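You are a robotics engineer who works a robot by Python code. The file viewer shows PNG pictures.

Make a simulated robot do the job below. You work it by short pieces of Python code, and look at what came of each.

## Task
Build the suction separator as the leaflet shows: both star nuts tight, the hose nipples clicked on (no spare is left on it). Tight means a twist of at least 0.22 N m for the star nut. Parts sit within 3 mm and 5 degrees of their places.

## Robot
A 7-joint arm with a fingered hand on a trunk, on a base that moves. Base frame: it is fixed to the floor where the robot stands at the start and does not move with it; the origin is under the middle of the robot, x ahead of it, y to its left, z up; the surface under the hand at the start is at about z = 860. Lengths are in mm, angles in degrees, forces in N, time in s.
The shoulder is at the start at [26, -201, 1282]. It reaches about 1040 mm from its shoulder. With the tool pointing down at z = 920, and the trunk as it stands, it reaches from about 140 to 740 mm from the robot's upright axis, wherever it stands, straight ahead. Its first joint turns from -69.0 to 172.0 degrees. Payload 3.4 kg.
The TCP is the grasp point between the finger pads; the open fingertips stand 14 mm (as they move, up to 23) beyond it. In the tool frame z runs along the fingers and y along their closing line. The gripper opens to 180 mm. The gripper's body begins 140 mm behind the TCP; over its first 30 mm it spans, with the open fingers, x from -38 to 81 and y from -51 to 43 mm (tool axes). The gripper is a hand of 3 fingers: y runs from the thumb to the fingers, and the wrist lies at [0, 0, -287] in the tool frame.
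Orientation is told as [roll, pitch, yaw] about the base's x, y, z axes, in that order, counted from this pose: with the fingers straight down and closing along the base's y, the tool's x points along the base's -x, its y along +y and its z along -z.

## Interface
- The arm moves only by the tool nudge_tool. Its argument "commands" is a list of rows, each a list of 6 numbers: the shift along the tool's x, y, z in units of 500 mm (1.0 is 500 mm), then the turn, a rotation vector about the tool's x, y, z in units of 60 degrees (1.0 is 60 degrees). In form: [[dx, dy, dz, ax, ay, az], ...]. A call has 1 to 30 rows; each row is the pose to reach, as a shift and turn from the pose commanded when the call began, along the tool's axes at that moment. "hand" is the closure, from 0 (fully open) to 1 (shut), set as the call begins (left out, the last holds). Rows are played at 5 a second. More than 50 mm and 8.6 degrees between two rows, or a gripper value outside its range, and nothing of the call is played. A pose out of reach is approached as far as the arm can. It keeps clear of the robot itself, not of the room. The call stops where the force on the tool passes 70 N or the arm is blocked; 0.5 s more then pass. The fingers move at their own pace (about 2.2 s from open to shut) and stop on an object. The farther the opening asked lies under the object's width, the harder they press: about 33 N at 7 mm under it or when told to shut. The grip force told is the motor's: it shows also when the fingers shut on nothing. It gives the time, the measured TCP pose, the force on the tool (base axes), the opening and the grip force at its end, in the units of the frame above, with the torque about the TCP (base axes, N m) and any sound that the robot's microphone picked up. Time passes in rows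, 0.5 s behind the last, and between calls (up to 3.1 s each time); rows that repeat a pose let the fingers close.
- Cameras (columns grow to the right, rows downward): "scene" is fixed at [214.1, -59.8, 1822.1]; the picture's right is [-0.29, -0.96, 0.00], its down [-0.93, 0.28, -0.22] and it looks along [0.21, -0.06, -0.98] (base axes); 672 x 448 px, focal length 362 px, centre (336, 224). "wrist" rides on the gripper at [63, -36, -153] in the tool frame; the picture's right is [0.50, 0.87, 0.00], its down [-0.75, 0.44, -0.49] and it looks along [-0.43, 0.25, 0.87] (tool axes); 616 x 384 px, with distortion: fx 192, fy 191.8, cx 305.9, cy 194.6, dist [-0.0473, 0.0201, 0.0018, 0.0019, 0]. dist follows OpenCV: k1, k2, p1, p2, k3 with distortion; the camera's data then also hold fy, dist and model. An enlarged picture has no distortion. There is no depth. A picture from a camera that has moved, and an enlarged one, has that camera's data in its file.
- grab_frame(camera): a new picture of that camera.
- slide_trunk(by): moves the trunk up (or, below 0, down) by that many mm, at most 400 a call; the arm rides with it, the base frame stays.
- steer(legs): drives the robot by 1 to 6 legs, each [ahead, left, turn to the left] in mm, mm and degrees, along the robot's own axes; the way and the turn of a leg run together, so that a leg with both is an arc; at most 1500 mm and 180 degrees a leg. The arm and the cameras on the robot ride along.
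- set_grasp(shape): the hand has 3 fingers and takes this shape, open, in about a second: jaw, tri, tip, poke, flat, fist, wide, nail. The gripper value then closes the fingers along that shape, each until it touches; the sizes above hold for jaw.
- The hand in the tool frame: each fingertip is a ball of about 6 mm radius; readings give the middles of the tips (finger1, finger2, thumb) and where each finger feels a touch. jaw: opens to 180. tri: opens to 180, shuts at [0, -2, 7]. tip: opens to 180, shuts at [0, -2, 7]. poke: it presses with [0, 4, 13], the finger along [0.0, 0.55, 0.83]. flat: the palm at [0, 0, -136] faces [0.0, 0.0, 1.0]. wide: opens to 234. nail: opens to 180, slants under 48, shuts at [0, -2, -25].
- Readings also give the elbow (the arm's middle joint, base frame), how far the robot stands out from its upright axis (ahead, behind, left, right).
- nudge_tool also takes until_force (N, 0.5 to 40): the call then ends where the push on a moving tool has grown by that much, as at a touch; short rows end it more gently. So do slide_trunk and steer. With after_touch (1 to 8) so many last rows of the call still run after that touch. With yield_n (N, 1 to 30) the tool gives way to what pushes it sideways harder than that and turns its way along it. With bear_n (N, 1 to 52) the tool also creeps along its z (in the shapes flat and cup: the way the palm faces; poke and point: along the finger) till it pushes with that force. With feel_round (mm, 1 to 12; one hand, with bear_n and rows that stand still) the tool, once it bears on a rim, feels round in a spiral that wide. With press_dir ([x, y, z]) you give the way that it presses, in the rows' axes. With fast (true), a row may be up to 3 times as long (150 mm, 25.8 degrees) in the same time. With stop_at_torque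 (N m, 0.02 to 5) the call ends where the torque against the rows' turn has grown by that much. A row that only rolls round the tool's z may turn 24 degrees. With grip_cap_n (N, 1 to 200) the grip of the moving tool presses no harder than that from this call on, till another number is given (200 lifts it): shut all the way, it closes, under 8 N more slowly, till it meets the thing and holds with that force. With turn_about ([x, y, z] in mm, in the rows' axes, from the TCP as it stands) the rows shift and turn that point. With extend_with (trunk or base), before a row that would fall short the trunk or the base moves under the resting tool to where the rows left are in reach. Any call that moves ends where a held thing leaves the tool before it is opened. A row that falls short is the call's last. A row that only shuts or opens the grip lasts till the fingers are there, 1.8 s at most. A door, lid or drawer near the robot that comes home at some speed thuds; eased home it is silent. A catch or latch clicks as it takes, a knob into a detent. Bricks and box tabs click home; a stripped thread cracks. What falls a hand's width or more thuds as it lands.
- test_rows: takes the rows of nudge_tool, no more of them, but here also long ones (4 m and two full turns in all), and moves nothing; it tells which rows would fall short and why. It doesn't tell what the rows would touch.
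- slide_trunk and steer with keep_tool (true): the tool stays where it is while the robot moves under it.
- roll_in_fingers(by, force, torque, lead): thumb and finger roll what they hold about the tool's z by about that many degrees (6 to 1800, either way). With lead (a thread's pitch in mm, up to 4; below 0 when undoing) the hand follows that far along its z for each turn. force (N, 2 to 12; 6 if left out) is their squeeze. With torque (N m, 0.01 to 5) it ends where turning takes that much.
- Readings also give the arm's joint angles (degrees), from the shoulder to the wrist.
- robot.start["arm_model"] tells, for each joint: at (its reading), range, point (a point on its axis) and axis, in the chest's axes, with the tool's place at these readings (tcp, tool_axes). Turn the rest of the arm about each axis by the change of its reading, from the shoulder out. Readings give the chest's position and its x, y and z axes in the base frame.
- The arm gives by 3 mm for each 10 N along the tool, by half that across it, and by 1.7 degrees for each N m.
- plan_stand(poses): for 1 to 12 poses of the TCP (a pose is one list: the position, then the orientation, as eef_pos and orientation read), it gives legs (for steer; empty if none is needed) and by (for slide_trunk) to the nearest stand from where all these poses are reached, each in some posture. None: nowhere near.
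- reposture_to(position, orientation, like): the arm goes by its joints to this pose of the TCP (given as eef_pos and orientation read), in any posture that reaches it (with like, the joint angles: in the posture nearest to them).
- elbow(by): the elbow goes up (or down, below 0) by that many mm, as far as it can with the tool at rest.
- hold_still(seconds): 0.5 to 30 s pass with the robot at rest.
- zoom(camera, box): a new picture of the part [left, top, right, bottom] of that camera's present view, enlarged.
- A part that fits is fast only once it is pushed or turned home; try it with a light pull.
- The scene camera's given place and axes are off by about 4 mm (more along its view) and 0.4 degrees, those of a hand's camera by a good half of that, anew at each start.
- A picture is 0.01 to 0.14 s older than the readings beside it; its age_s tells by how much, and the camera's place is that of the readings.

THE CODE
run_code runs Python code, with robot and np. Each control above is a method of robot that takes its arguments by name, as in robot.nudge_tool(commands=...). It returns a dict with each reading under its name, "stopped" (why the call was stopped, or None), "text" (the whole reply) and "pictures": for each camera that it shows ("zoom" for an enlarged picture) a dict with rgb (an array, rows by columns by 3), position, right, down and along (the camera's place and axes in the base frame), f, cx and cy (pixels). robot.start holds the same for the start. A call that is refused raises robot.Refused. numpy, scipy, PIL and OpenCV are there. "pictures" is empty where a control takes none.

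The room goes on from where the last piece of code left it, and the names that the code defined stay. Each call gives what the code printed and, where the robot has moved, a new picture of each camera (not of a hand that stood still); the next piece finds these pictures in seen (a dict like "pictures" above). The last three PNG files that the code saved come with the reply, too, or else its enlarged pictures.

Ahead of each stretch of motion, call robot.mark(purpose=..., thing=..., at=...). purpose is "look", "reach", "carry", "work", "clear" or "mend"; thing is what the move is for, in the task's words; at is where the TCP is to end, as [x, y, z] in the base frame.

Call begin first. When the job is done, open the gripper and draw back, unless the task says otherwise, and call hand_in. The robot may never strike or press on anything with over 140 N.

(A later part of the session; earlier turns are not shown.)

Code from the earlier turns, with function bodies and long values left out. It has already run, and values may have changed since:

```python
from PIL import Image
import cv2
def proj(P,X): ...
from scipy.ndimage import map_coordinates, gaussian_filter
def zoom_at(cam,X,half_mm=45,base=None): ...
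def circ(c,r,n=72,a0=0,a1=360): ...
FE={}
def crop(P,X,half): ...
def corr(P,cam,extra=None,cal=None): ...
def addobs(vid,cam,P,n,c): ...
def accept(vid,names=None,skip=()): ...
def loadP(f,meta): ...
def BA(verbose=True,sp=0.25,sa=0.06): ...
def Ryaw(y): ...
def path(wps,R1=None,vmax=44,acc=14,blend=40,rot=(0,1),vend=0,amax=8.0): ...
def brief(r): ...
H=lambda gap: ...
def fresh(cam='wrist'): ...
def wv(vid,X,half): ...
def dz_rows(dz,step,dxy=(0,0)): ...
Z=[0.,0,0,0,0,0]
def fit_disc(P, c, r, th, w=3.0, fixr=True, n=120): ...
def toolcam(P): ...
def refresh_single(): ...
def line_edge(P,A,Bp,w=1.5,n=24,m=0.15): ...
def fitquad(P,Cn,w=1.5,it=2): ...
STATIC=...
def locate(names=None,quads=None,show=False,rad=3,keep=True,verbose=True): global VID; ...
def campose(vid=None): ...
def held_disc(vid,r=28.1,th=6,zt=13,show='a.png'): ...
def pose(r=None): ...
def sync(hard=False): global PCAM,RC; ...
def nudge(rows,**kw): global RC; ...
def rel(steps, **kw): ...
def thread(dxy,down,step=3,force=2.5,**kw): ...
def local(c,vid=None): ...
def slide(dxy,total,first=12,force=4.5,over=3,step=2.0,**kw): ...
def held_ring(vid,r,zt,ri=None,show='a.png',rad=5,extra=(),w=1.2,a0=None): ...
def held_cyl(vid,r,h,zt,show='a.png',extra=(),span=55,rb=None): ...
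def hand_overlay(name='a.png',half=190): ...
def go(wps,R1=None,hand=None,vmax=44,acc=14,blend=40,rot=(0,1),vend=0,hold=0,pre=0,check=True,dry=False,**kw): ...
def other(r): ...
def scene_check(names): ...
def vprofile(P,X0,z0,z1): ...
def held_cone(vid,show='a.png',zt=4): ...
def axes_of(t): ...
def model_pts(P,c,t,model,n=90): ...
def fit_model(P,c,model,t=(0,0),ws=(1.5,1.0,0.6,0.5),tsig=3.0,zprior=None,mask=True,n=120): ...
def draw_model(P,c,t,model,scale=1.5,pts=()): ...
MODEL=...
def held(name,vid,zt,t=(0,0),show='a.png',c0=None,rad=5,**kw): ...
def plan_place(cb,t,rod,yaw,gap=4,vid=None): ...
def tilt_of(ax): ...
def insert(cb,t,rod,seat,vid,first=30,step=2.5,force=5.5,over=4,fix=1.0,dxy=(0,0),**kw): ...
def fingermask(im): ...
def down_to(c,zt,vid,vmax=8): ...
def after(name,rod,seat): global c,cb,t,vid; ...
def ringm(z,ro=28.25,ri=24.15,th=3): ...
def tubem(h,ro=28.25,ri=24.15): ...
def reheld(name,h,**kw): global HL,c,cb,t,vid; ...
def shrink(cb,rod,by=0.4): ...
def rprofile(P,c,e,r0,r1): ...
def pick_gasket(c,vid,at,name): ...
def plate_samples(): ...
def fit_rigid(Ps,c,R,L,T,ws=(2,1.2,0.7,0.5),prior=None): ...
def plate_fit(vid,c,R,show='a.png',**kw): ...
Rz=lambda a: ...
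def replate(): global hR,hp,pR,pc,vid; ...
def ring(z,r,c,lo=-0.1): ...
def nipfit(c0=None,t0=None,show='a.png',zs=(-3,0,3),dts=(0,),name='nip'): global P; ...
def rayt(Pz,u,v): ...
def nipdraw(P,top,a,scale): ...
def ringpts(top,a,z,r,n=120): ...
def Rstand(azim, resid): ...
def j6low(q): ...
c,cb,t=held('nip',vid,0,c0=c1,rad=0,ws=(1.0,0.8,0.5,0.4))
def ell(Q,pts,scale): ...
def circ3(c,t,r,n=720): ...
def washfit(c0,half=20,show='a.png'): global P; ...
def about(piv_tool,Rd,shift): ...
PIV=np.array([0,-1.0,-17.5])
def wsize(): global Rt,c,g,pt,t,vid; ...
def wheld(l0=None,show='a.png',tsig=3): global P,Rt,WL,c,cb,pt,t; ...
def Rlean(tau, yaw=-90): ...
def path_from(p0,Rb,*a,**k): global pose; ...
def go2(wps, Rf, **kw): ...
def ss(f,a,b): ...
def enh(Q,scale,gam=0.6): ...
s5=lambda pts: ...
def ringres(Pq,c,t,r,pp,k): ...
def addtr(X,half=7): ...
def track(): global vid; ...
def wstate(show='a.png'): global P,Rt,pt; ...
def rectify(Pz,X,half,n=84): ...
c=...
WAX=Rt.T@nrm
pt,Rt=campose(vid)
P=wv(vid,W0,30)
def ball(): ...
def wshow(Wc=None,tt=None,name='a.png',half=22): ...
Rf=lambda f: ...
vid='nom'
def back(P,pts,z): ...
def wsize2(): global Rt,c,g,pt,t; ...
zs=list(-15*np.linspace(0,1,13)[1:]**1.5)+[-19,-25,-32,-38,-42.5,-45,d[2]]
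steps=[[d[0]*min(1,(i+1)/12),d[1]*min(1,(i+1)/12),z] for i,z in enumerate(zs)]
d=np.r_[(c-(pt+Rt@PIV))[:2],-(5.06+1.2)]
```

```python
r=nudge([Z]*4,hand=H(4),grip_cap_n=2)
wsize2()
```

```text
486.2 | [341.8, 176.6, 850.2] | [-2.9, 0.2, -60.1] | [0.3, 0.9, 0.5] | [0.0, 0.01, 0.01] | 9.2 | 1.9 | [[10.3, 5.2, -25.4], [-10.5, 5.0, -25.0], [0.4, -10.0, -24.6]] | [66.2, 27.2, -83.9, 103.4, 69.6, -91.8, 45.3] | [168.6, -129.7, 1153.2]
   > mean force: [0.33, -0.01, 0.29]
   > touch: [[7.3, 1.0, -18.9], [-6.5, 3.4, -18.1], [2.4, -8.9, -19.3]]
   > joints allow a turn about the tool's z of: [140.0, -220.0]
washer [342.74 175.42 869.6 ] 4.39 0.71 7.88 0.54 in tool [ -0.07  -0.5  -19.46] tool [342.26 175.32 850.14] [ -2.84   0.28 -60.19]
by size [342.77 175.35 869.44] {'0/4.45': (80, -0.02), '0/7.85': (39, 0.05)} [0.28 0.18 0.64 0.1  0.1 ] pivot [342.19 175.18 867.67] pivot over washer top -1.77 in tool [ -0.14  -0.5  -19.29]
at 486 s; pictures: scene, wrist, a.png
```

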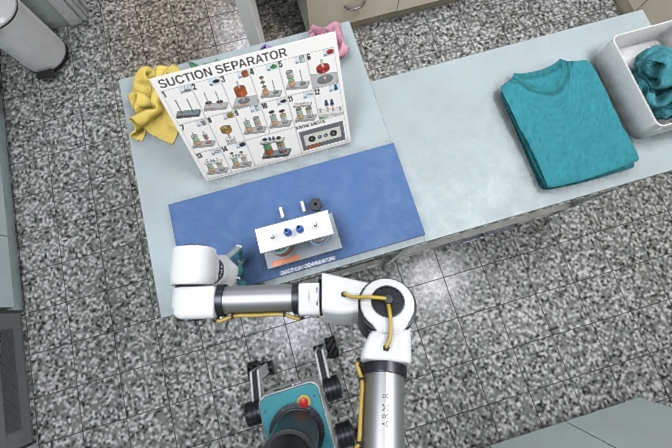

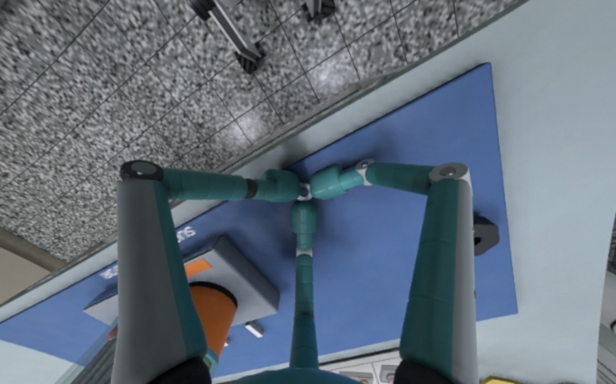

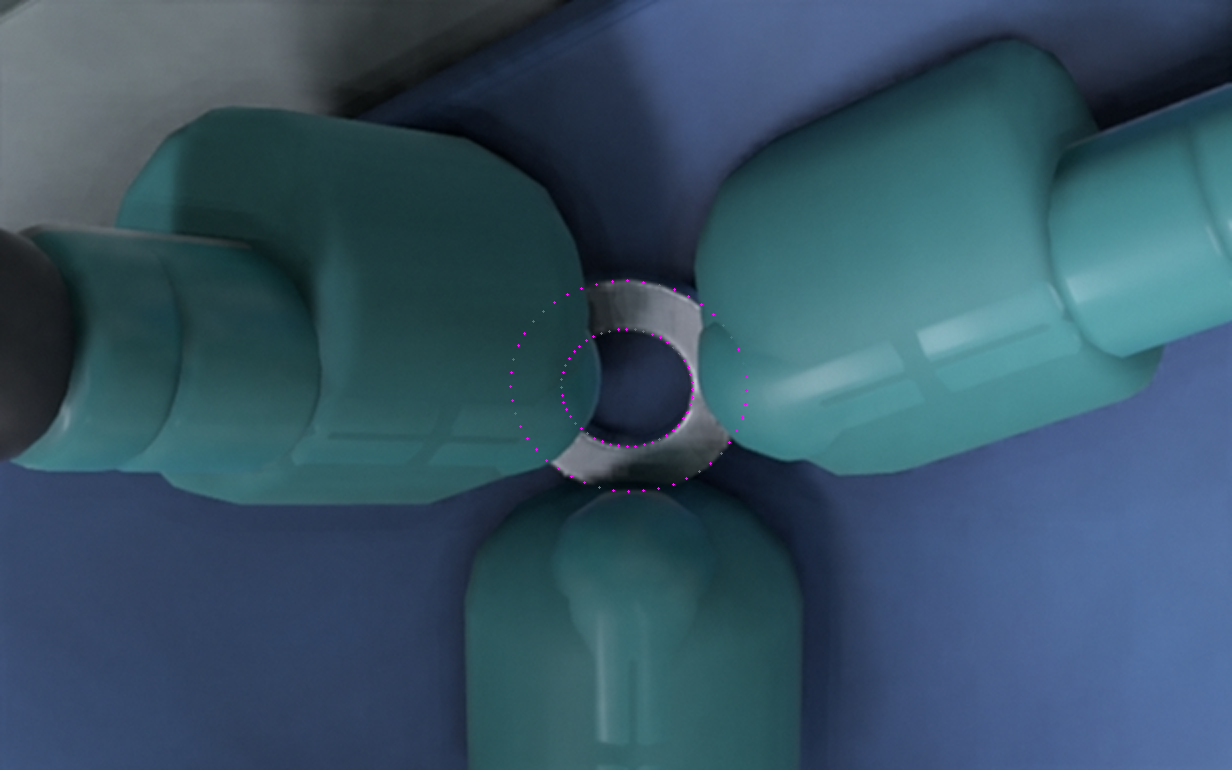

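```python
robot.mark(purpose='carry',thing='washer',at=[391,40,1025])
r=rel([[0,0,1.5],[0,0,4.5],[0,0,9],[0,0,13],[0,0,15]])
print(WAX,WL)
pt,Rt=campose(vid);WAX=Rt.T@np.array([0,0,1.]);print(WAX)
wheld([-0.14,-0.5,-19.3])
```

```text
487.6 | [341.4, 174.7, 864.3] | [-2.8, 0.3, -60.2] | [0.4, -0.4, 0.1] | [0.02, -0.01, -0.01] | 9.2 | 2.4 | [[10.3, 5.2, -25.4], [-10.5, 5.0, -25.0], [0.4, -10.0, -24.6]] | [67.2, 27.5, -83.0, 104.6, 70.8, -93.2, 45.8] | [169.9, -138.7, 1160.5]
   > touch: [[8.2, 1.3, -18.4], [-6.5, 3.4, -19.0], [1.4, -9.2, -19.4]]
   > joints allow a turn about the tool's z of: [140.0, -220.0]
[ 0.03132354 -0.0535385  -0.99807438] [ -0.16614898  -3.2089416  -20.48919084]
[ 0.00514769 -0.04979321 -0.99874628]
washer in tool [ -0.12  -0.51 -19.33] world [341.68 176.76 885.14] tilt [ 1.1 -1.2] {'0/4.45': (83, 0.0), '0/7.85': (28, 0.02)} tool [341.18 176.72 865.81] [ -2.85   0.29 -60.21]
at 488 s; pictures: scene, wrist, a.png
```

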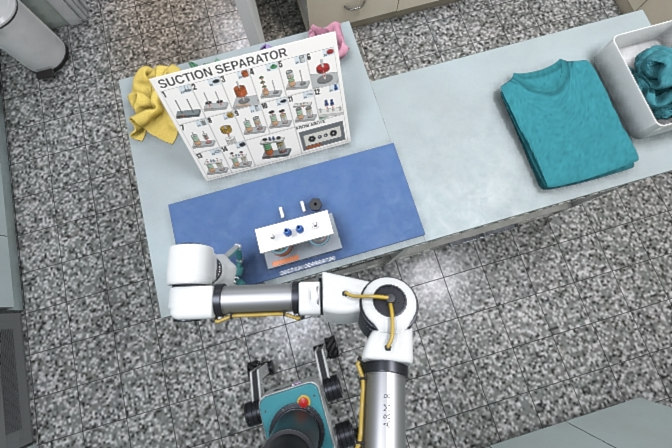

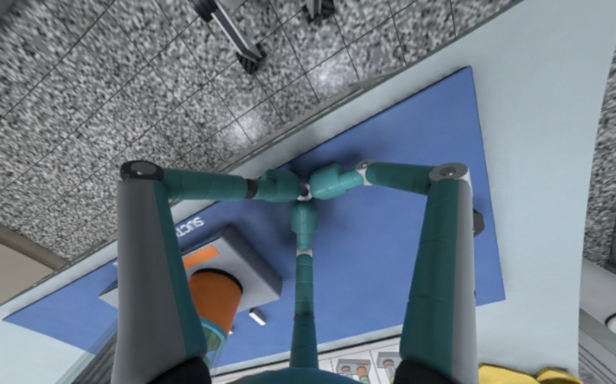

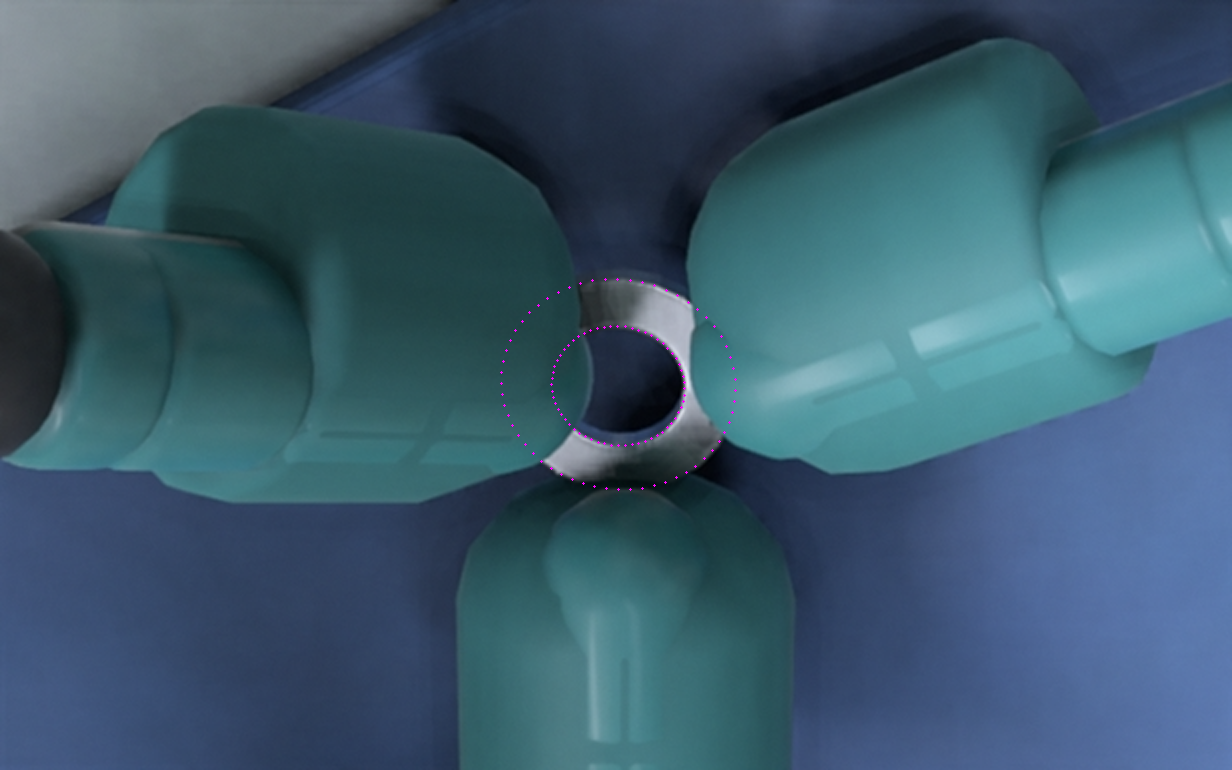

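```python
p0,Rb=pose();off=p0-cb;print(off)
tgt=FE['rodL'][0]+[0,0,5.5]
wps=[np.array([352,172,1000.])+off,np.array([378,160,1056.])+off,np.array([391,62,1050.])+off,tgt+off]
go(wps,None,vmax=26,acc=7,blend=30,dry=True)
r=go(wps,None,vmax=26,acc=7,blend=30)
print([l for l in r['text'].split('\n') if 'touch' in l or 'sound' in l]); print(STATIC)
```

```text
[ -0.51966537  -1.1222969  -18.43044787]
15 every row is in reach
fingertips at the last pose, as now bent (base frame): [[393.0, 52.0, 1051.0], [402.0, 34.0, 1051.0], [384.0, 36.0, 1052.0]]
491.9 | [392.0, 40.0, 1026.8] | [-3.0, 0.2, -60.2] | [0.3, -0.2, -1.0] | [-0.04, 0.0, 0.0] | 8.7 | 1.5 | [[10.3, 5.2, -25.4], [-8.8, 5.8, -25.2], [0.2, -9.6, -23.9]] | [85.4, 41.4, -80.1, 104.3, 89.1, -99.6, 32.8] | [151.0, -215.5, 1273.9]
   > touch: [[7.5, -0.1, -19.1], [-6.0, 3.1, -18.9], [1.8, -9.2, -16.5]]
   > joints allow a turn about the tool's z of: [140.0, -200.0]
['touch: [[7.5, -0.1, -19.1], [-6.0, 3.1, -18.9], [1.8, -9.2, -16.5]]']
['rodL', 'rodR', 'nip1', 'nip2']
at 492 s; pictures: scene, wrist
```

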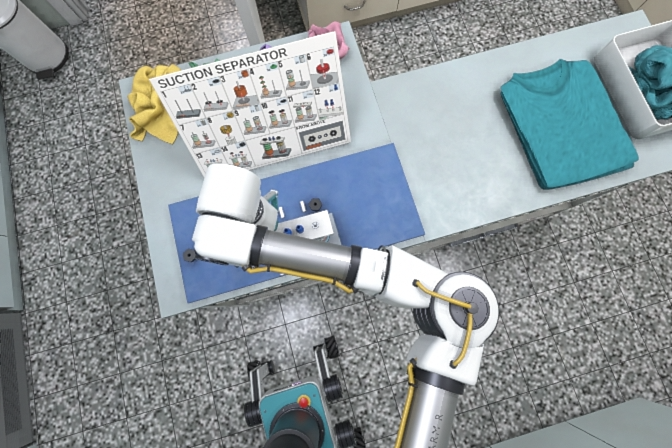

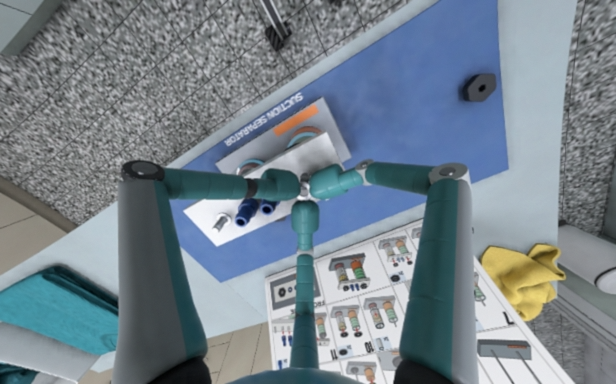

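```python
vid=locate(names=['rodR','nip1','nip2'],show=False)
wheld()
print('offset rod - washer bottom',(FE['rodL'][0]-cb).round(2))
Q=crop(P,c,14);sc=900/Q['rgb'].shape[0];im=enh(Q,sc,0.7)
for cc,r_,col in ((FE['rodL'][0],3.0,(255,0,0)),(FE['rodL'][0]-[0,0,1],4.0,(255,255,0)),(c,4.45,(255,0,255))):
    for u,v in proj(Q,circ(cc,r_,40)): cv2.circle(im,(int((u+.5)*sc),int((v+.5)*sc)),1,col,-1)
Image.fromarray(im).save('a.png')
```

```text
w121 [ 1.02  0.28  0.01  0.09 -0.02 -0.05] {'nip1': 0.4, 'nip2': 0.9, 'lab0': 0.1, 'lab1': 0.5, 'lab2': 0.5, 'lab3': 0.3}
washer in tool [  0.09  -0.9  -19.28] world [ 391.54   40.07 1046.05] tilt [ 1.9 -2.4] {'0/4.45': (75, 0.03), '0/7.85': (31, -0.04)} tool [ 391.49   39.99 1026.75] [ -2.92   0.16 -60.11]
offset rod - washer bottom [-0.56 -0.05 -6.22]
at 492 s; pictures: a.png
```

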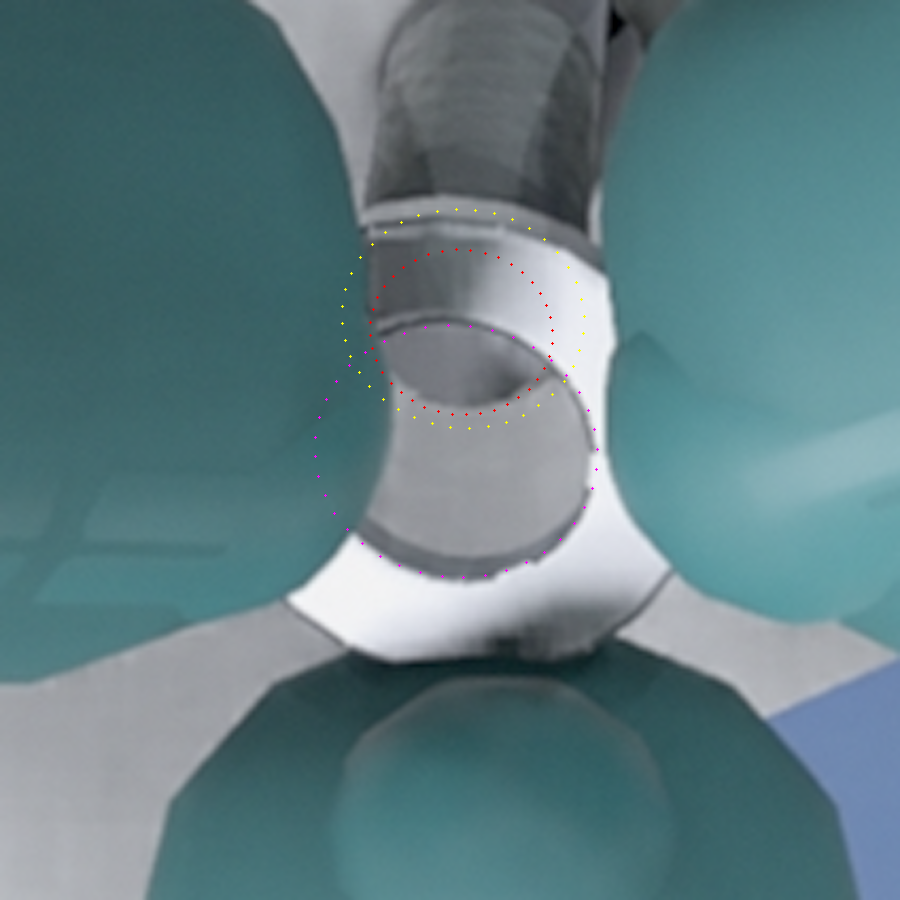

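```python
r=rel([[-0.5,0,-1.8],[-0.5,0,-3.8],[-0.5,0,-4.7]])
def wlook():
    global vid
    vid=locate(names=['rodR','nip1','nip2'],show=False)
    wheld()
    print('offset rod - washer bottom',(FE['rodL'][0]-cb).round(2))
    Q=crop(P,c,14);sc=900/Q['rgb'].shape[0];im=enh(Q,sc,0.7)
    for cc,r_,col in ((FE['rodL'][0],3.0,(255,0,0)),(FE['rodL'][0]-[0,0,1],4.0,(255,255,0)),(c,4.45,(255,0,255))):
        for u,v in proj(Q,circ(cc,r_,40)): cv2.circle(im,(int((u+.5)*sc),int((v+.5)*sc)),1,col,-1)
    Image.fromarray(im).save('a.png')
wlook()
```

```text
492.9 | [391.6, 39.4, 1021.7] | [-2.9, 0.1, -60.2] | [0.6, 0.4, 0.5] | [0.04, 0.0, 0.0] | 8.6 | 1.5 | [[10.3, 5.2, -25.4], [-8.8, 5.8, -25.2], [-0.2, -10.0, -24.6]] | [85.0, 41.4, -80.2, 104.3, 88.7, -99.3, 32.8] | [149.4, -216.7, 1273.1]
   > touch: [[7.5, 0.5, -19.6], [-6.2, 2.7, -18.6], [2.4, -9.0, -18.1]]
   > joints allow a turn about the tool's z of: [140.0, -200.0]
w122 [-0.31  0.02  0.12  0.01 -0.01  0.02] {'nip1': 0.6, 'nip2': 0.6}
washer in tool [ -0.16  -0.87 -19.19] world [ 391.83   40.12 1041.83] tilt [ 2.5 -1.3] {'0/4.45': (84, -0.01), '0/7.85': (31, -0.02)} tool [ 391.63   40.27 1022.63] [ -2.89   0.22 -60.15]
offset rod - washer bottom [-0.82 -0.12 -2.  ]
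at 493 s; pictures: scene, wrist, a.png
```

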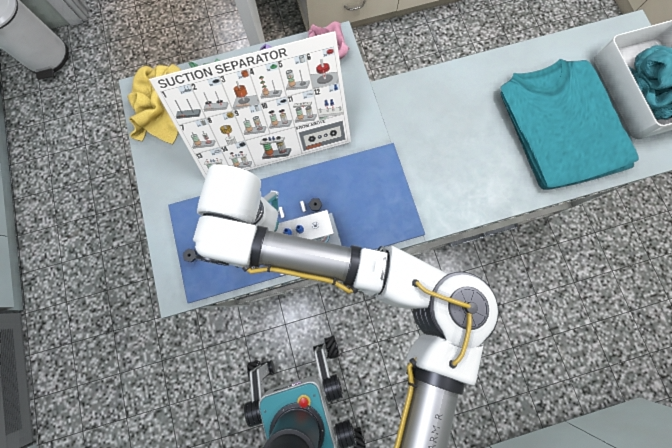

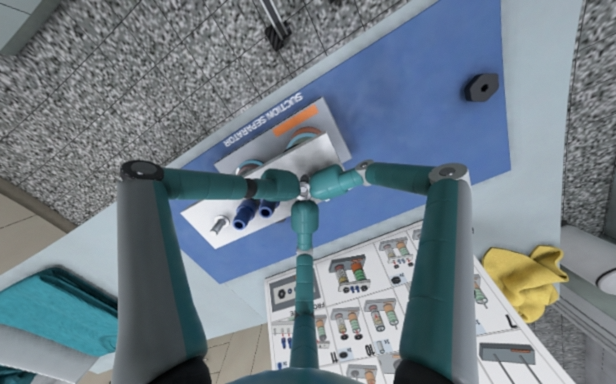

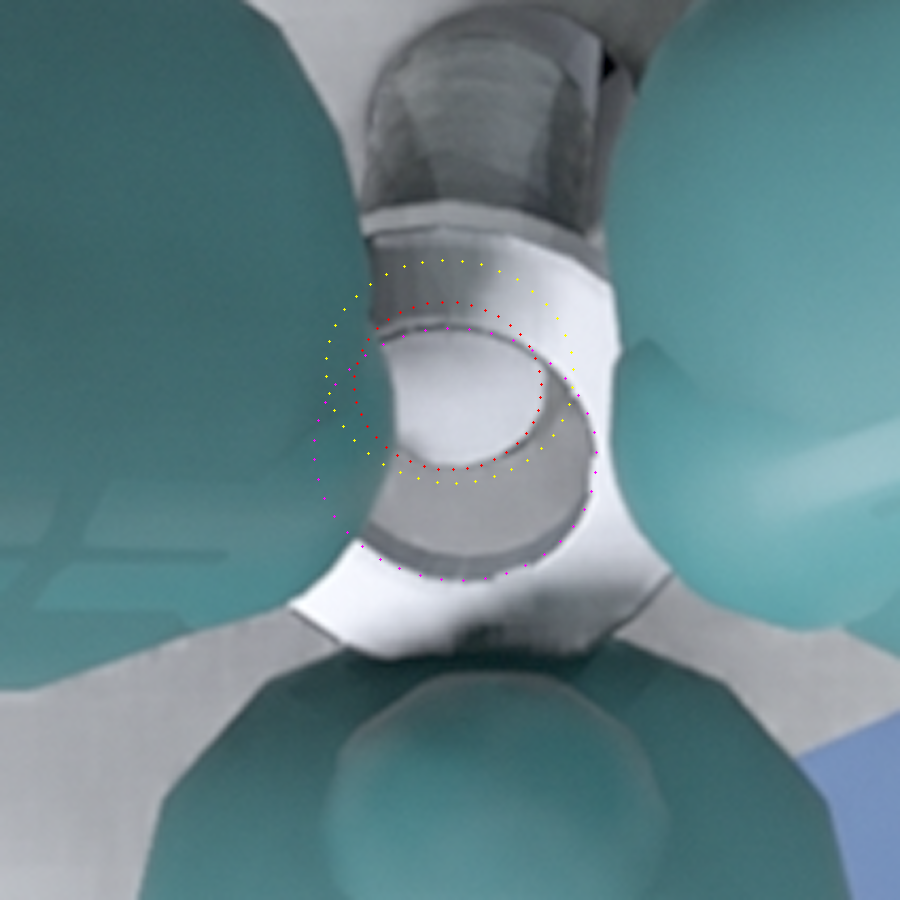

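```python
r=rel([[-0.7,-0.1,-0.3],[-0.7,-0.1,-1.3]])
wlook()
```

```text
493.5 | [389.8, 41.1, 1021.5] | [-2.9, 0.1, -60.2] | [-0.7, -0.2, 0.2] | [-0.03, 0.01, -0.03] | 8.5 | 1.8 | [[10.3, 5.2, -25.4], [-8.8, 5.8, -25.2], [-0.2, -10.0, -24.6]] | [84.9, 41.5, -80.3, 104.6, 88.6, -99.2, 33.0] | [150.3, -216.4, 1273.1]
   > touch: [[8.0, -0.4, -19.5], [-5.5, 3.5, -19.8], [2.8, -8.9, -18.0]]
   > joints allow a turn about the tool's z of: [140.0, -200.0]
w123 [-0.04 -0.35  0.01  0.02 -0.01  0.03] {'nip1': 0.5, 'nip2': 0.4}
washer in tool [ -0.11  -0.89 -19.19] world [ 390.75   40.43 1040.09] tilt [ 3.2 -2.2] {'0/4.45': (84, 0.01), '0/7.85': (40, -0.04)} tool [ 390.6    40.54 1020.88] [ -2.87   0.2  -60.18]
offset rod - washer bottom [ 0.24 -0.44 -0.27]
at 494 s; pictures: scene, wrist, a.png
```

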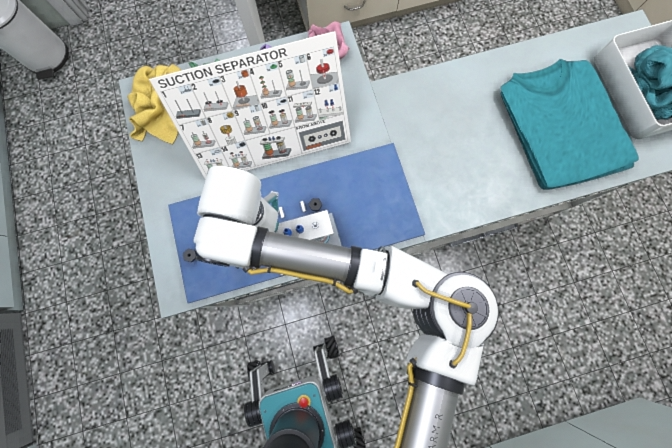

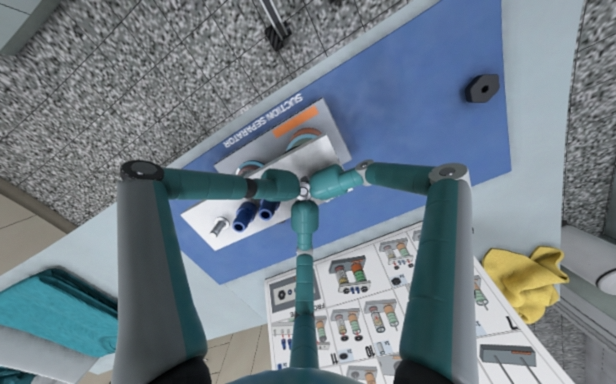

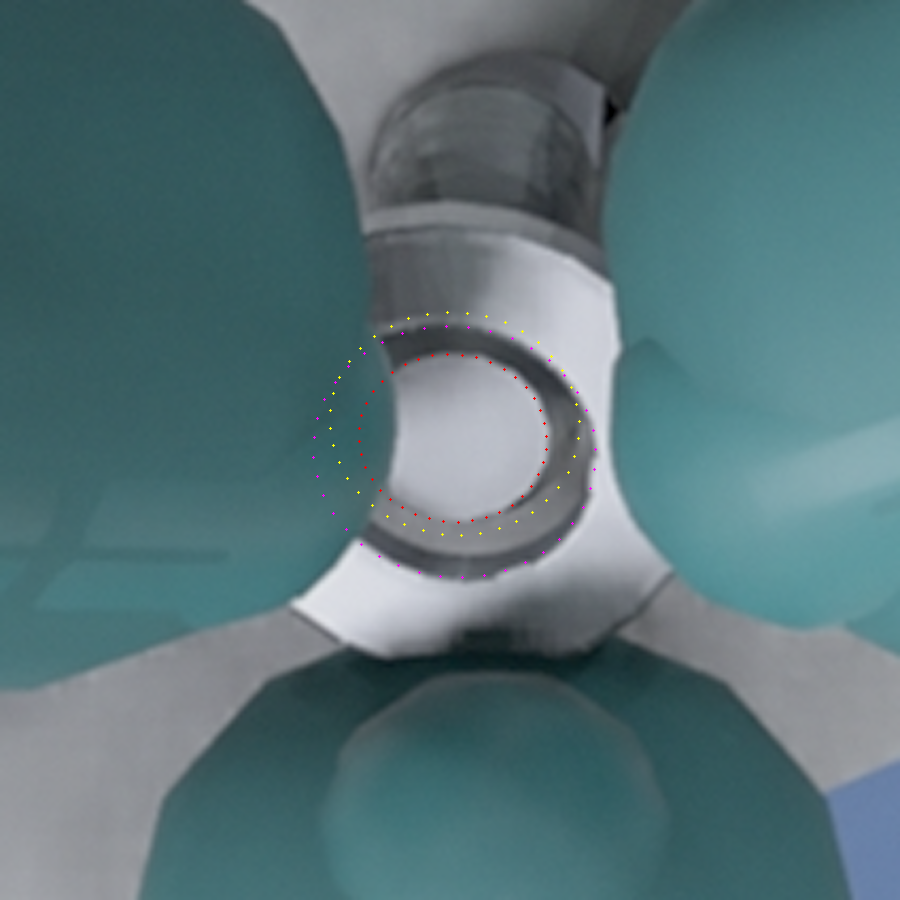

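```python
r=rel([[0.15,-0.3,-0.8],[0.15,-0.3,-2.2],[0.15,-0.3,-3.4],[0.15,-0.3,-4.0]])
print([l for l in r['text'].split('\n') if 'touch' in l or 'sound' in l])
try:wlook()
except Exception as e:print(e)
```

```text
494.6 | [390.3, 37.8, 1017.4] | [-2.9, 0.2, -60.2] | [-0.3, -0.4, 0.1] | [-0.02, 0.02, 0.0] | 9.0 | 2.6 | [[10.8, 5.2, -25.4], [-8.8, 5.8, -25.2], [-0.2, -10.0, -24.6]] | [84.5, 41.5, -80.4, 104.6, 88.2, -98.9, 32.9] | [149.5, -216.6, 1274.9]
   > touch: [[7.6, 1.9, -19.2], [-4.4, 4.2, -19.1], [2.0, -8.0, -17.8]]
   > joints allow a turn about the tool's z of: [140.0, -200.0]
['touch: [[7.6, 1.9, -19.2], [-4.4, 4.2, -19.1], [2.0, -8.0, -17.8]]']
w124 [ 0.23 -0.53  0.28  0.04  0.02  0.03] {'nip1': 0.6, 'nip2': 0.5}
washer in tool [  0.49  -0.22 -19.32] world [ 390.83   40.96 1036.12] tilt [-0.7 -1.6] {'0/4.45': (64, 0.05), '0/7.85': (35, -0.03)} tool [ 390.36   40.25 1016.81] [ -2.9    0.31 -60.19]
offset rod - washer bottom [ 0.18 -0.87  3.71]
at 495 s; pictures: scene, wrist, a.png
```

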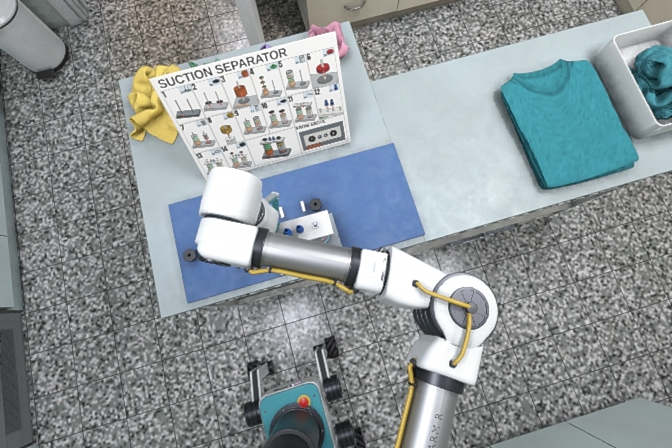

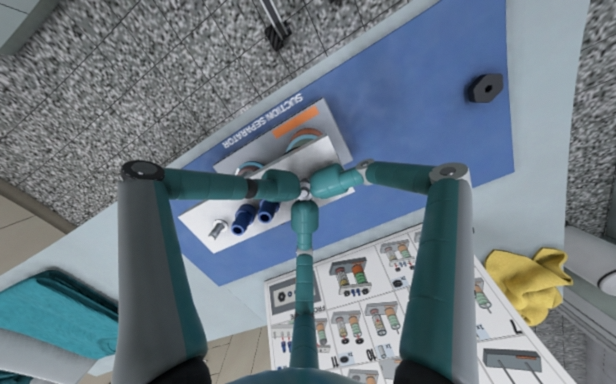

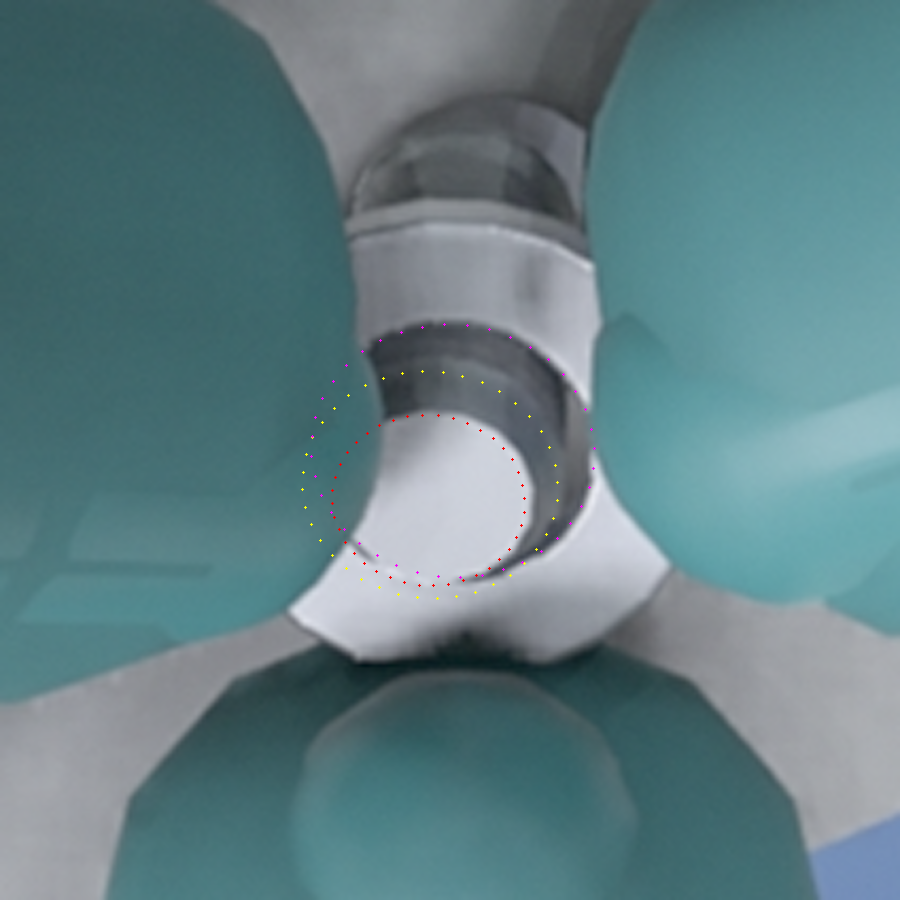

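```python
robot.mark(purpose='clear',thing='washer',at=[391,40,1017])
r=nudge([Z]*2,hand=H(22))
print([l for l in r['text'].split('\n') if 'touch' in l or 'sound' in l])
vid=locate(names=['rodR','rodL','nip1','nip2'],show=False)
Wc=FE['rodL'][0].copy();Wc[2]=1019.4
P=wv(vid,Wc,22);Image.fromarray(draw_model(P,Wc,np.zeros(2),MODEL['wash']['m'],scale=2,pts=[FE['rodL'][0]])).save('a.png')
```

```text
495.7 | [390.5, 38.0, 1017.4] | [-2.9, 0.3, -60.1] | [0.5, 0.2, -0.2] | [-0.01, 0.01, 0.02] | 22.2 | 0.0 | [[15.3, 7.5, -25.1], [-15.8, 7.9, -25.7], [0.5, -16.8, -25.4]] | [84.5, 41.5, -80.4, 104.6, 88.2, -98.9, 32.9] | [147.9, -216.7, 1274.4]
   > mean force: [-0.21, -0.11, 0.16]
   > joints allow a turn about the tool's z of: [140.0, -200.0]
[]
w125 [ 0.13 -0.46  0.79  0.04  0.02  0.03] {'rodL': 0.5, 'nip1': 0.5, 'nip2': 0.4}
at 496 s; pictures: scene, wrist, a.png
```

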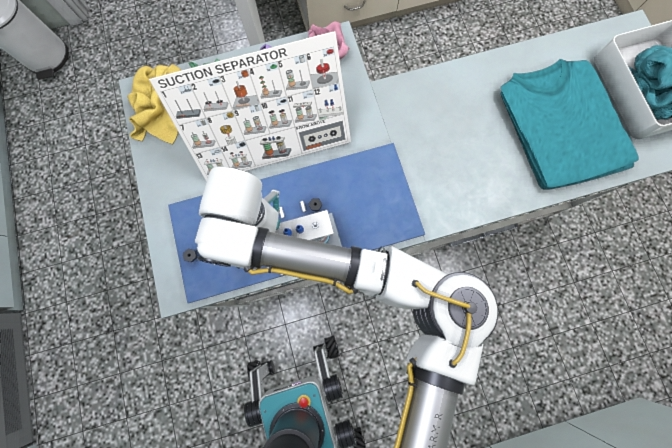

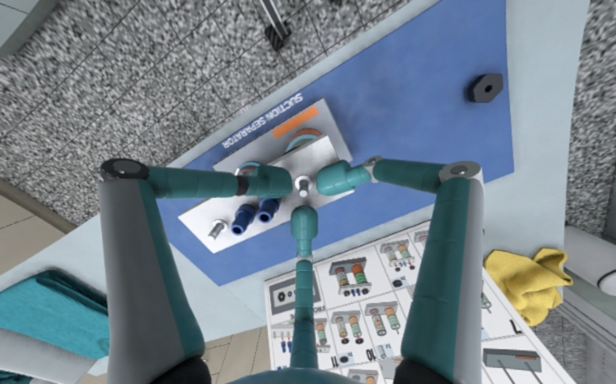

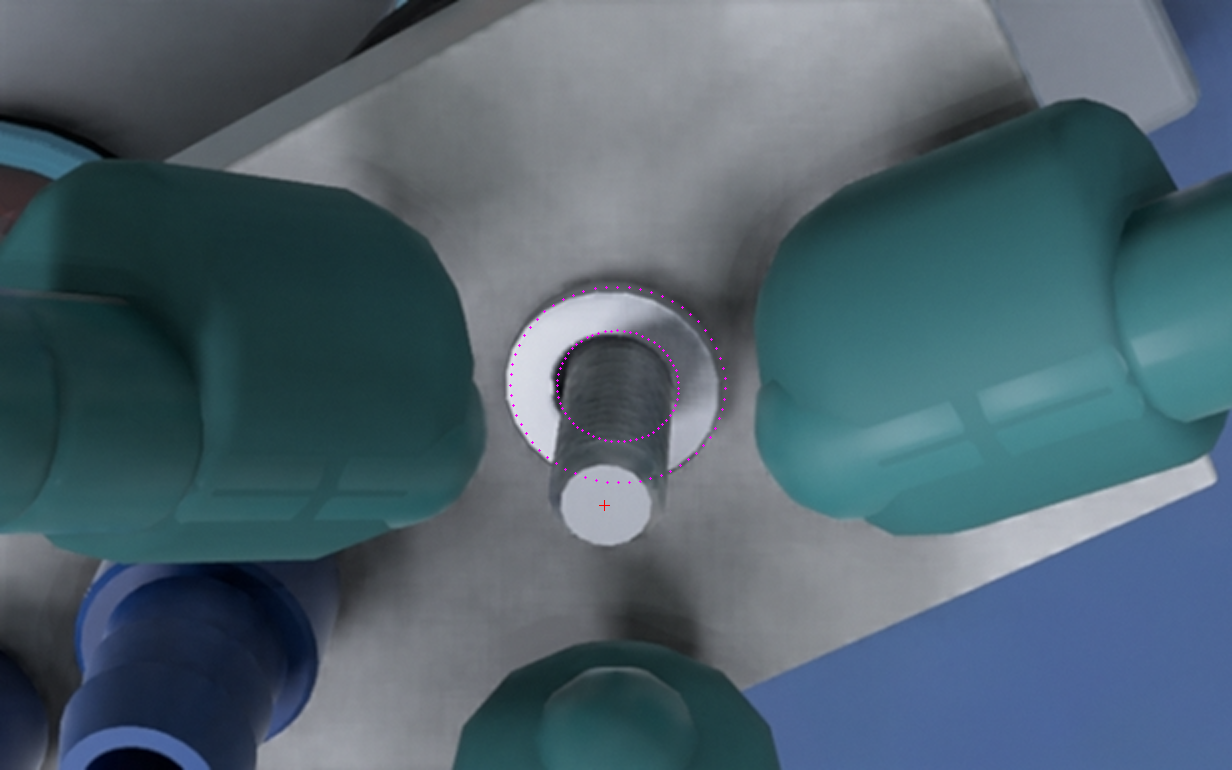

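```python
nL=np.array([437.3,278,885.5]);nR=np.array([476.1,-74.7,885.3])
P=wv(vid,nL,30);Image.fromarray(enh(crop(P,nL-[0,0,6],34),900/crop(P,nL-[0,0,6],34)['rgb'].shape[0],0.5)).save('a.png')
z=robot.zoom(camera='scene',box=[190,125,300,190])['pictures']['zoom'];Image.fromarray(enh(z,2,0.9)).save('b.png')
z=robot.zoom(camera='wrist',box=[260,235,480,384])['pictures']['zoom'];Image.fromarray(enh(z,2,0.8)[::-1,::-1]).save('c.png')
```

```text
at 496 s; pictures: a.png, b.png, c.png
```

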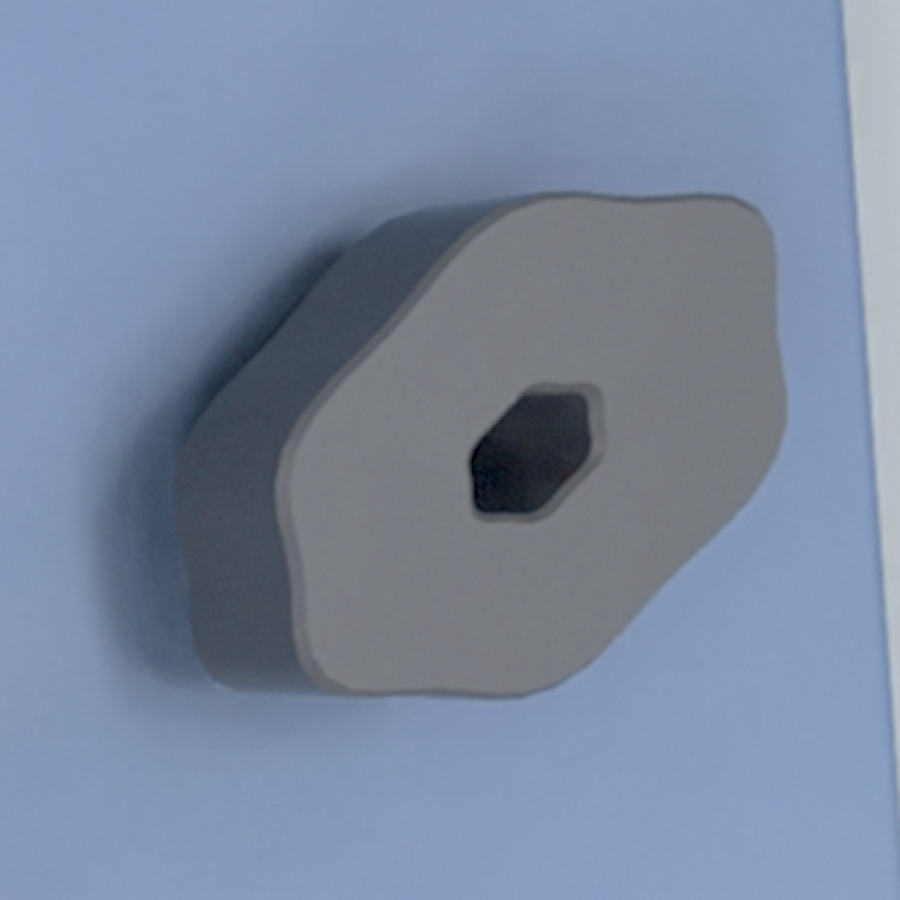

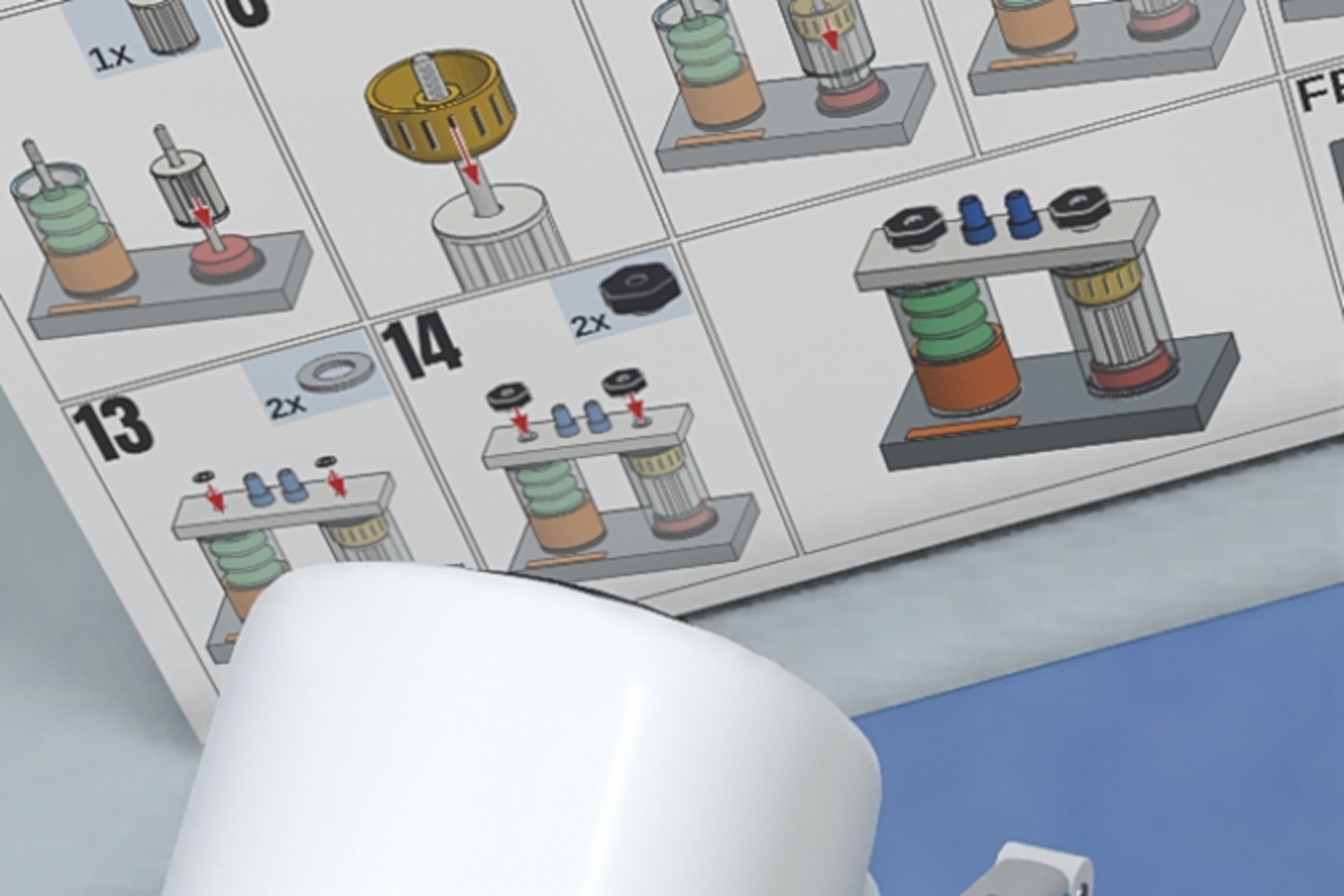

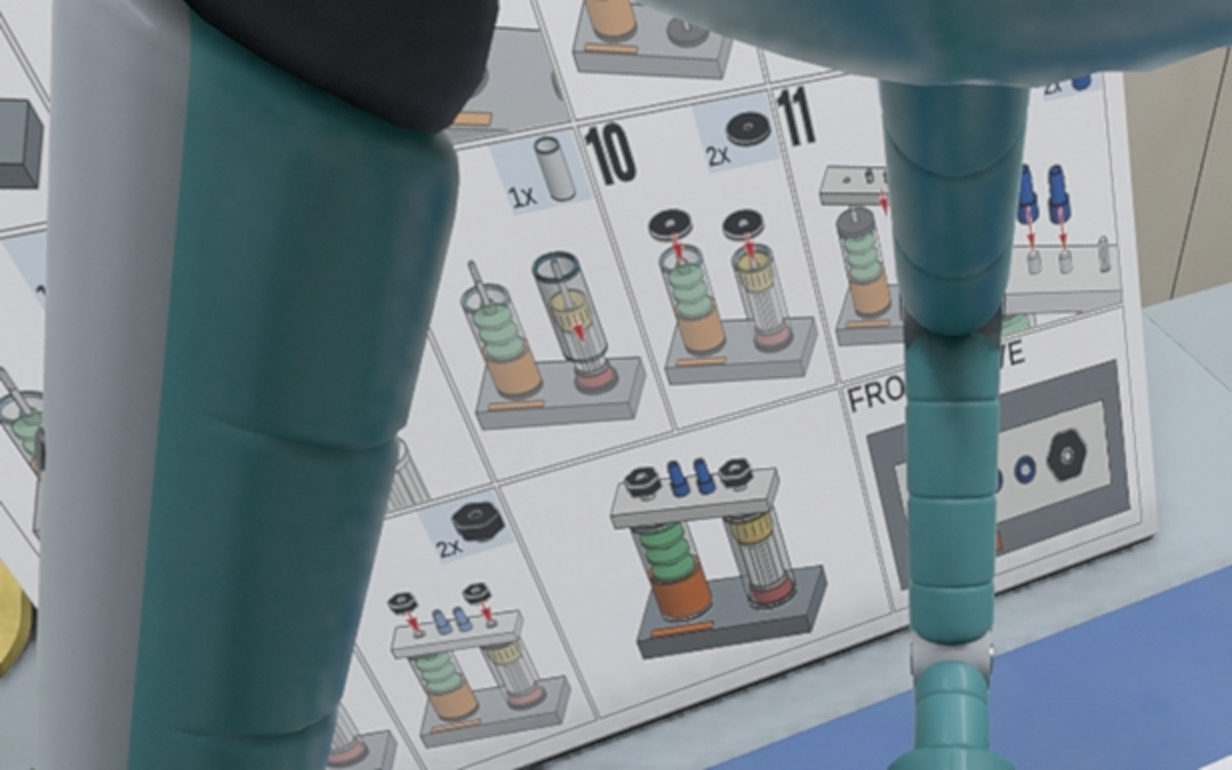

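```python
def rect_rgb(P,X,half,n=600,A=None):
    gq=np.linspace(-half,half,n);U,V=np.meshgrid(gq,gq)
    L=np.stack([-V,-U,np.zeros_like(U)],-1)   # up = +x, right = -y
    if A is not None:L=L@A.T
    uv=proj(P,L+X)
    return np.stack([map_coordinates(P['rgb'][...,k].astype(np.float32),[uv[...,1],uv[...,0]],order=1,mode='nearest') for k in range(3)],-1)
def star(c,ph,R0,a,t=(0,0),n=180,dz=0):
    th=np.linspace(0,2*np.pi,n,endpoint=False);rr=R0+a*np.cos(6*(th-np.radians(ph)))
    return c+np.stack([rr*np.cos(th),rr*np.sin(th),np.full(n,dz)],-1)@axes_of(t).T
Pn=wv(vid,nL,30)
Ps=corr(zoom_at('scene',nR,30,base=fresh('scene')),'scene')
Ps2=corr(zoom_at('scene',nL,30,base=fresh('scene')),'scene')
ims=[rect_rgb(Pn,nL,26,520),rect_rgb(Ps2,nL,26,520),rect_rgb(Ps,nR,26,520)]
ims=[np.uint8((i/255).clip(0,1)**0.55*255).copy() for i in ims]
for i in ims:
    for rr in (4,16,18,20):cv2.circle(i,(260,260),rr*10,(255,0,255),1)
Image.fromarray(np.hstack(ims)).save('a.png')
```

```text
at 496 s; pictures: a.png
```

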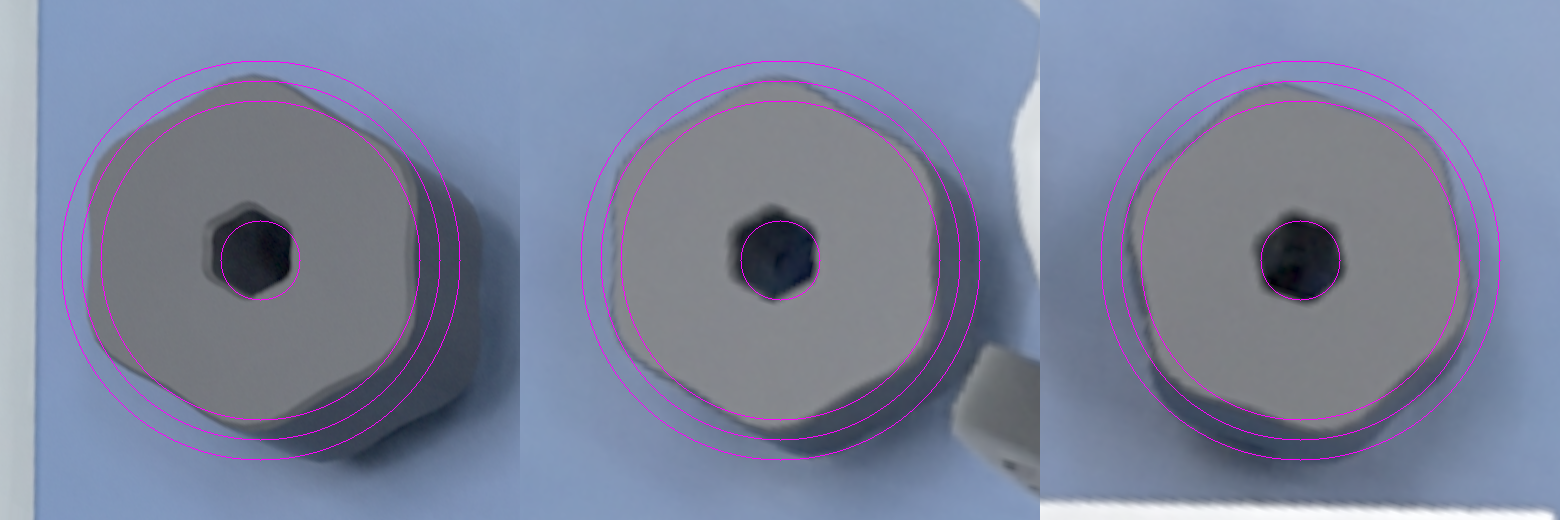

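```python
nL=np.array([437.9,278.6,885.8])
p0,_=pose()
robot.mark(purpose='reach',thing='star nut',at=[438,279,888])
wps=[p0+[0,0,22],np.array([400,140,1042.]),np.array([432,255,975.]),np.array([nL[0],nL[1],925])]
go(wps,Ryaw(-60),blend=18,rot=(0.2,0.9),dry=True)
r=go(wps,Ryaw(-60),blend=18,rot=(0.2,0.9))
r=robot.set_grasp(shape='tip');other(r)
```

```text
11 every row is in reach
fingertips at the last pose, as now bent (base frame): [[437.0, 296.0, 948.0], [452.0, 270.0, 948.0], [423.0, 270.0, 948.0]]
498.4 | [438.3, 280.0, 923.9] | [-0.4, 0.0, -60.2] | [0.8, 0.3, -1.0] | [-0.01, 0.01, 0.0] | 22.7 | 0.1 | [[15.3, 7.5, -25.1], [-15.8, 7.9, -25.7], [-0.3, -18.6, -25.3]] | [78.5, 9.1, -86.3, 78.6, 77.8, -89.6, 39.3] | [217.0, -16.2, 1222.7]
   > joints allow a turn about the tool's z of: [150.0, -210.0]
499.3 | [438.2, 280.2, 923.8] | [-0.3, -0.1, -60.2] | [-0.7, 0.2, -0.4] | [0.05, -0.01, 0.03] | 178.5 | 0.1 | [[82.7, 47.1, 7.3], [-82.4, 47.6, 7.2], [-0.2, -94.8, 8.1]] | [78.4, 9.1, -86.3, 78.6, 77.8, -89.6, 39.4] | [217.0, -16.2, 1222.7]
   base [-182.3, 215.8, 0.0] chest [-174.8, 212.8, 1303.4] [-408.0, 135.0]
at 499 s; pictures: scene, wrist
```

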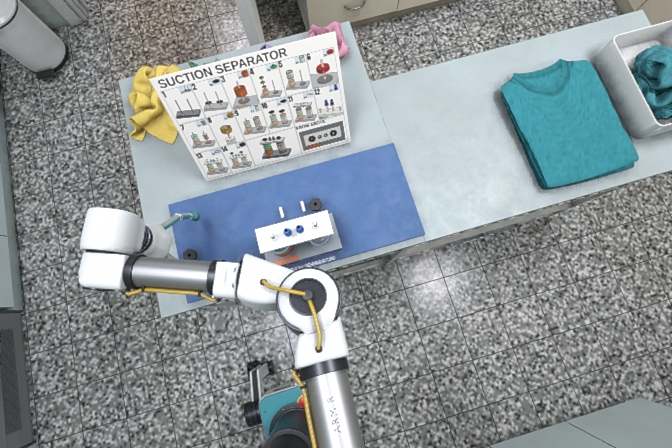

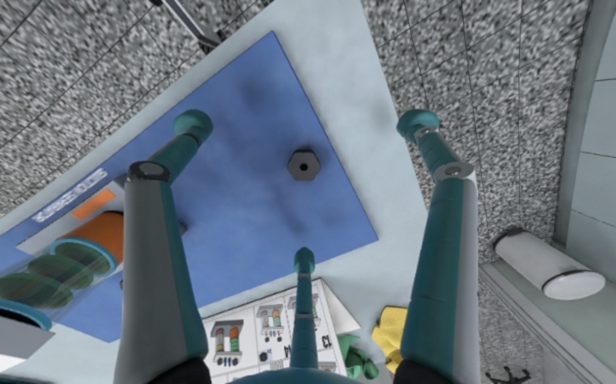

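```python
vid='nom'
P=wv(vid,nL,25);Q=crop(P,nL-[0,0,4],26);sc=1000/Q['rgb'].shape[0]
im=enh(Q,sc,0.5)
for X in (star(nL,0,17,1),star(nL,0,17,1,dz=-10),star(nL,0,4.5,0.27)):
    for u,v in proj(Q,X):cv2.circle(im,(int((u+.5)*sc),int((v+.5)*sc)),1,(255,0,255),-1)
Image.fromarray(im).save('a.png')
Image.fromarray(enh(Q,sc,0.5)).save('b.png')
```

```text
at 499 s; pictures: a.png, b.png
```

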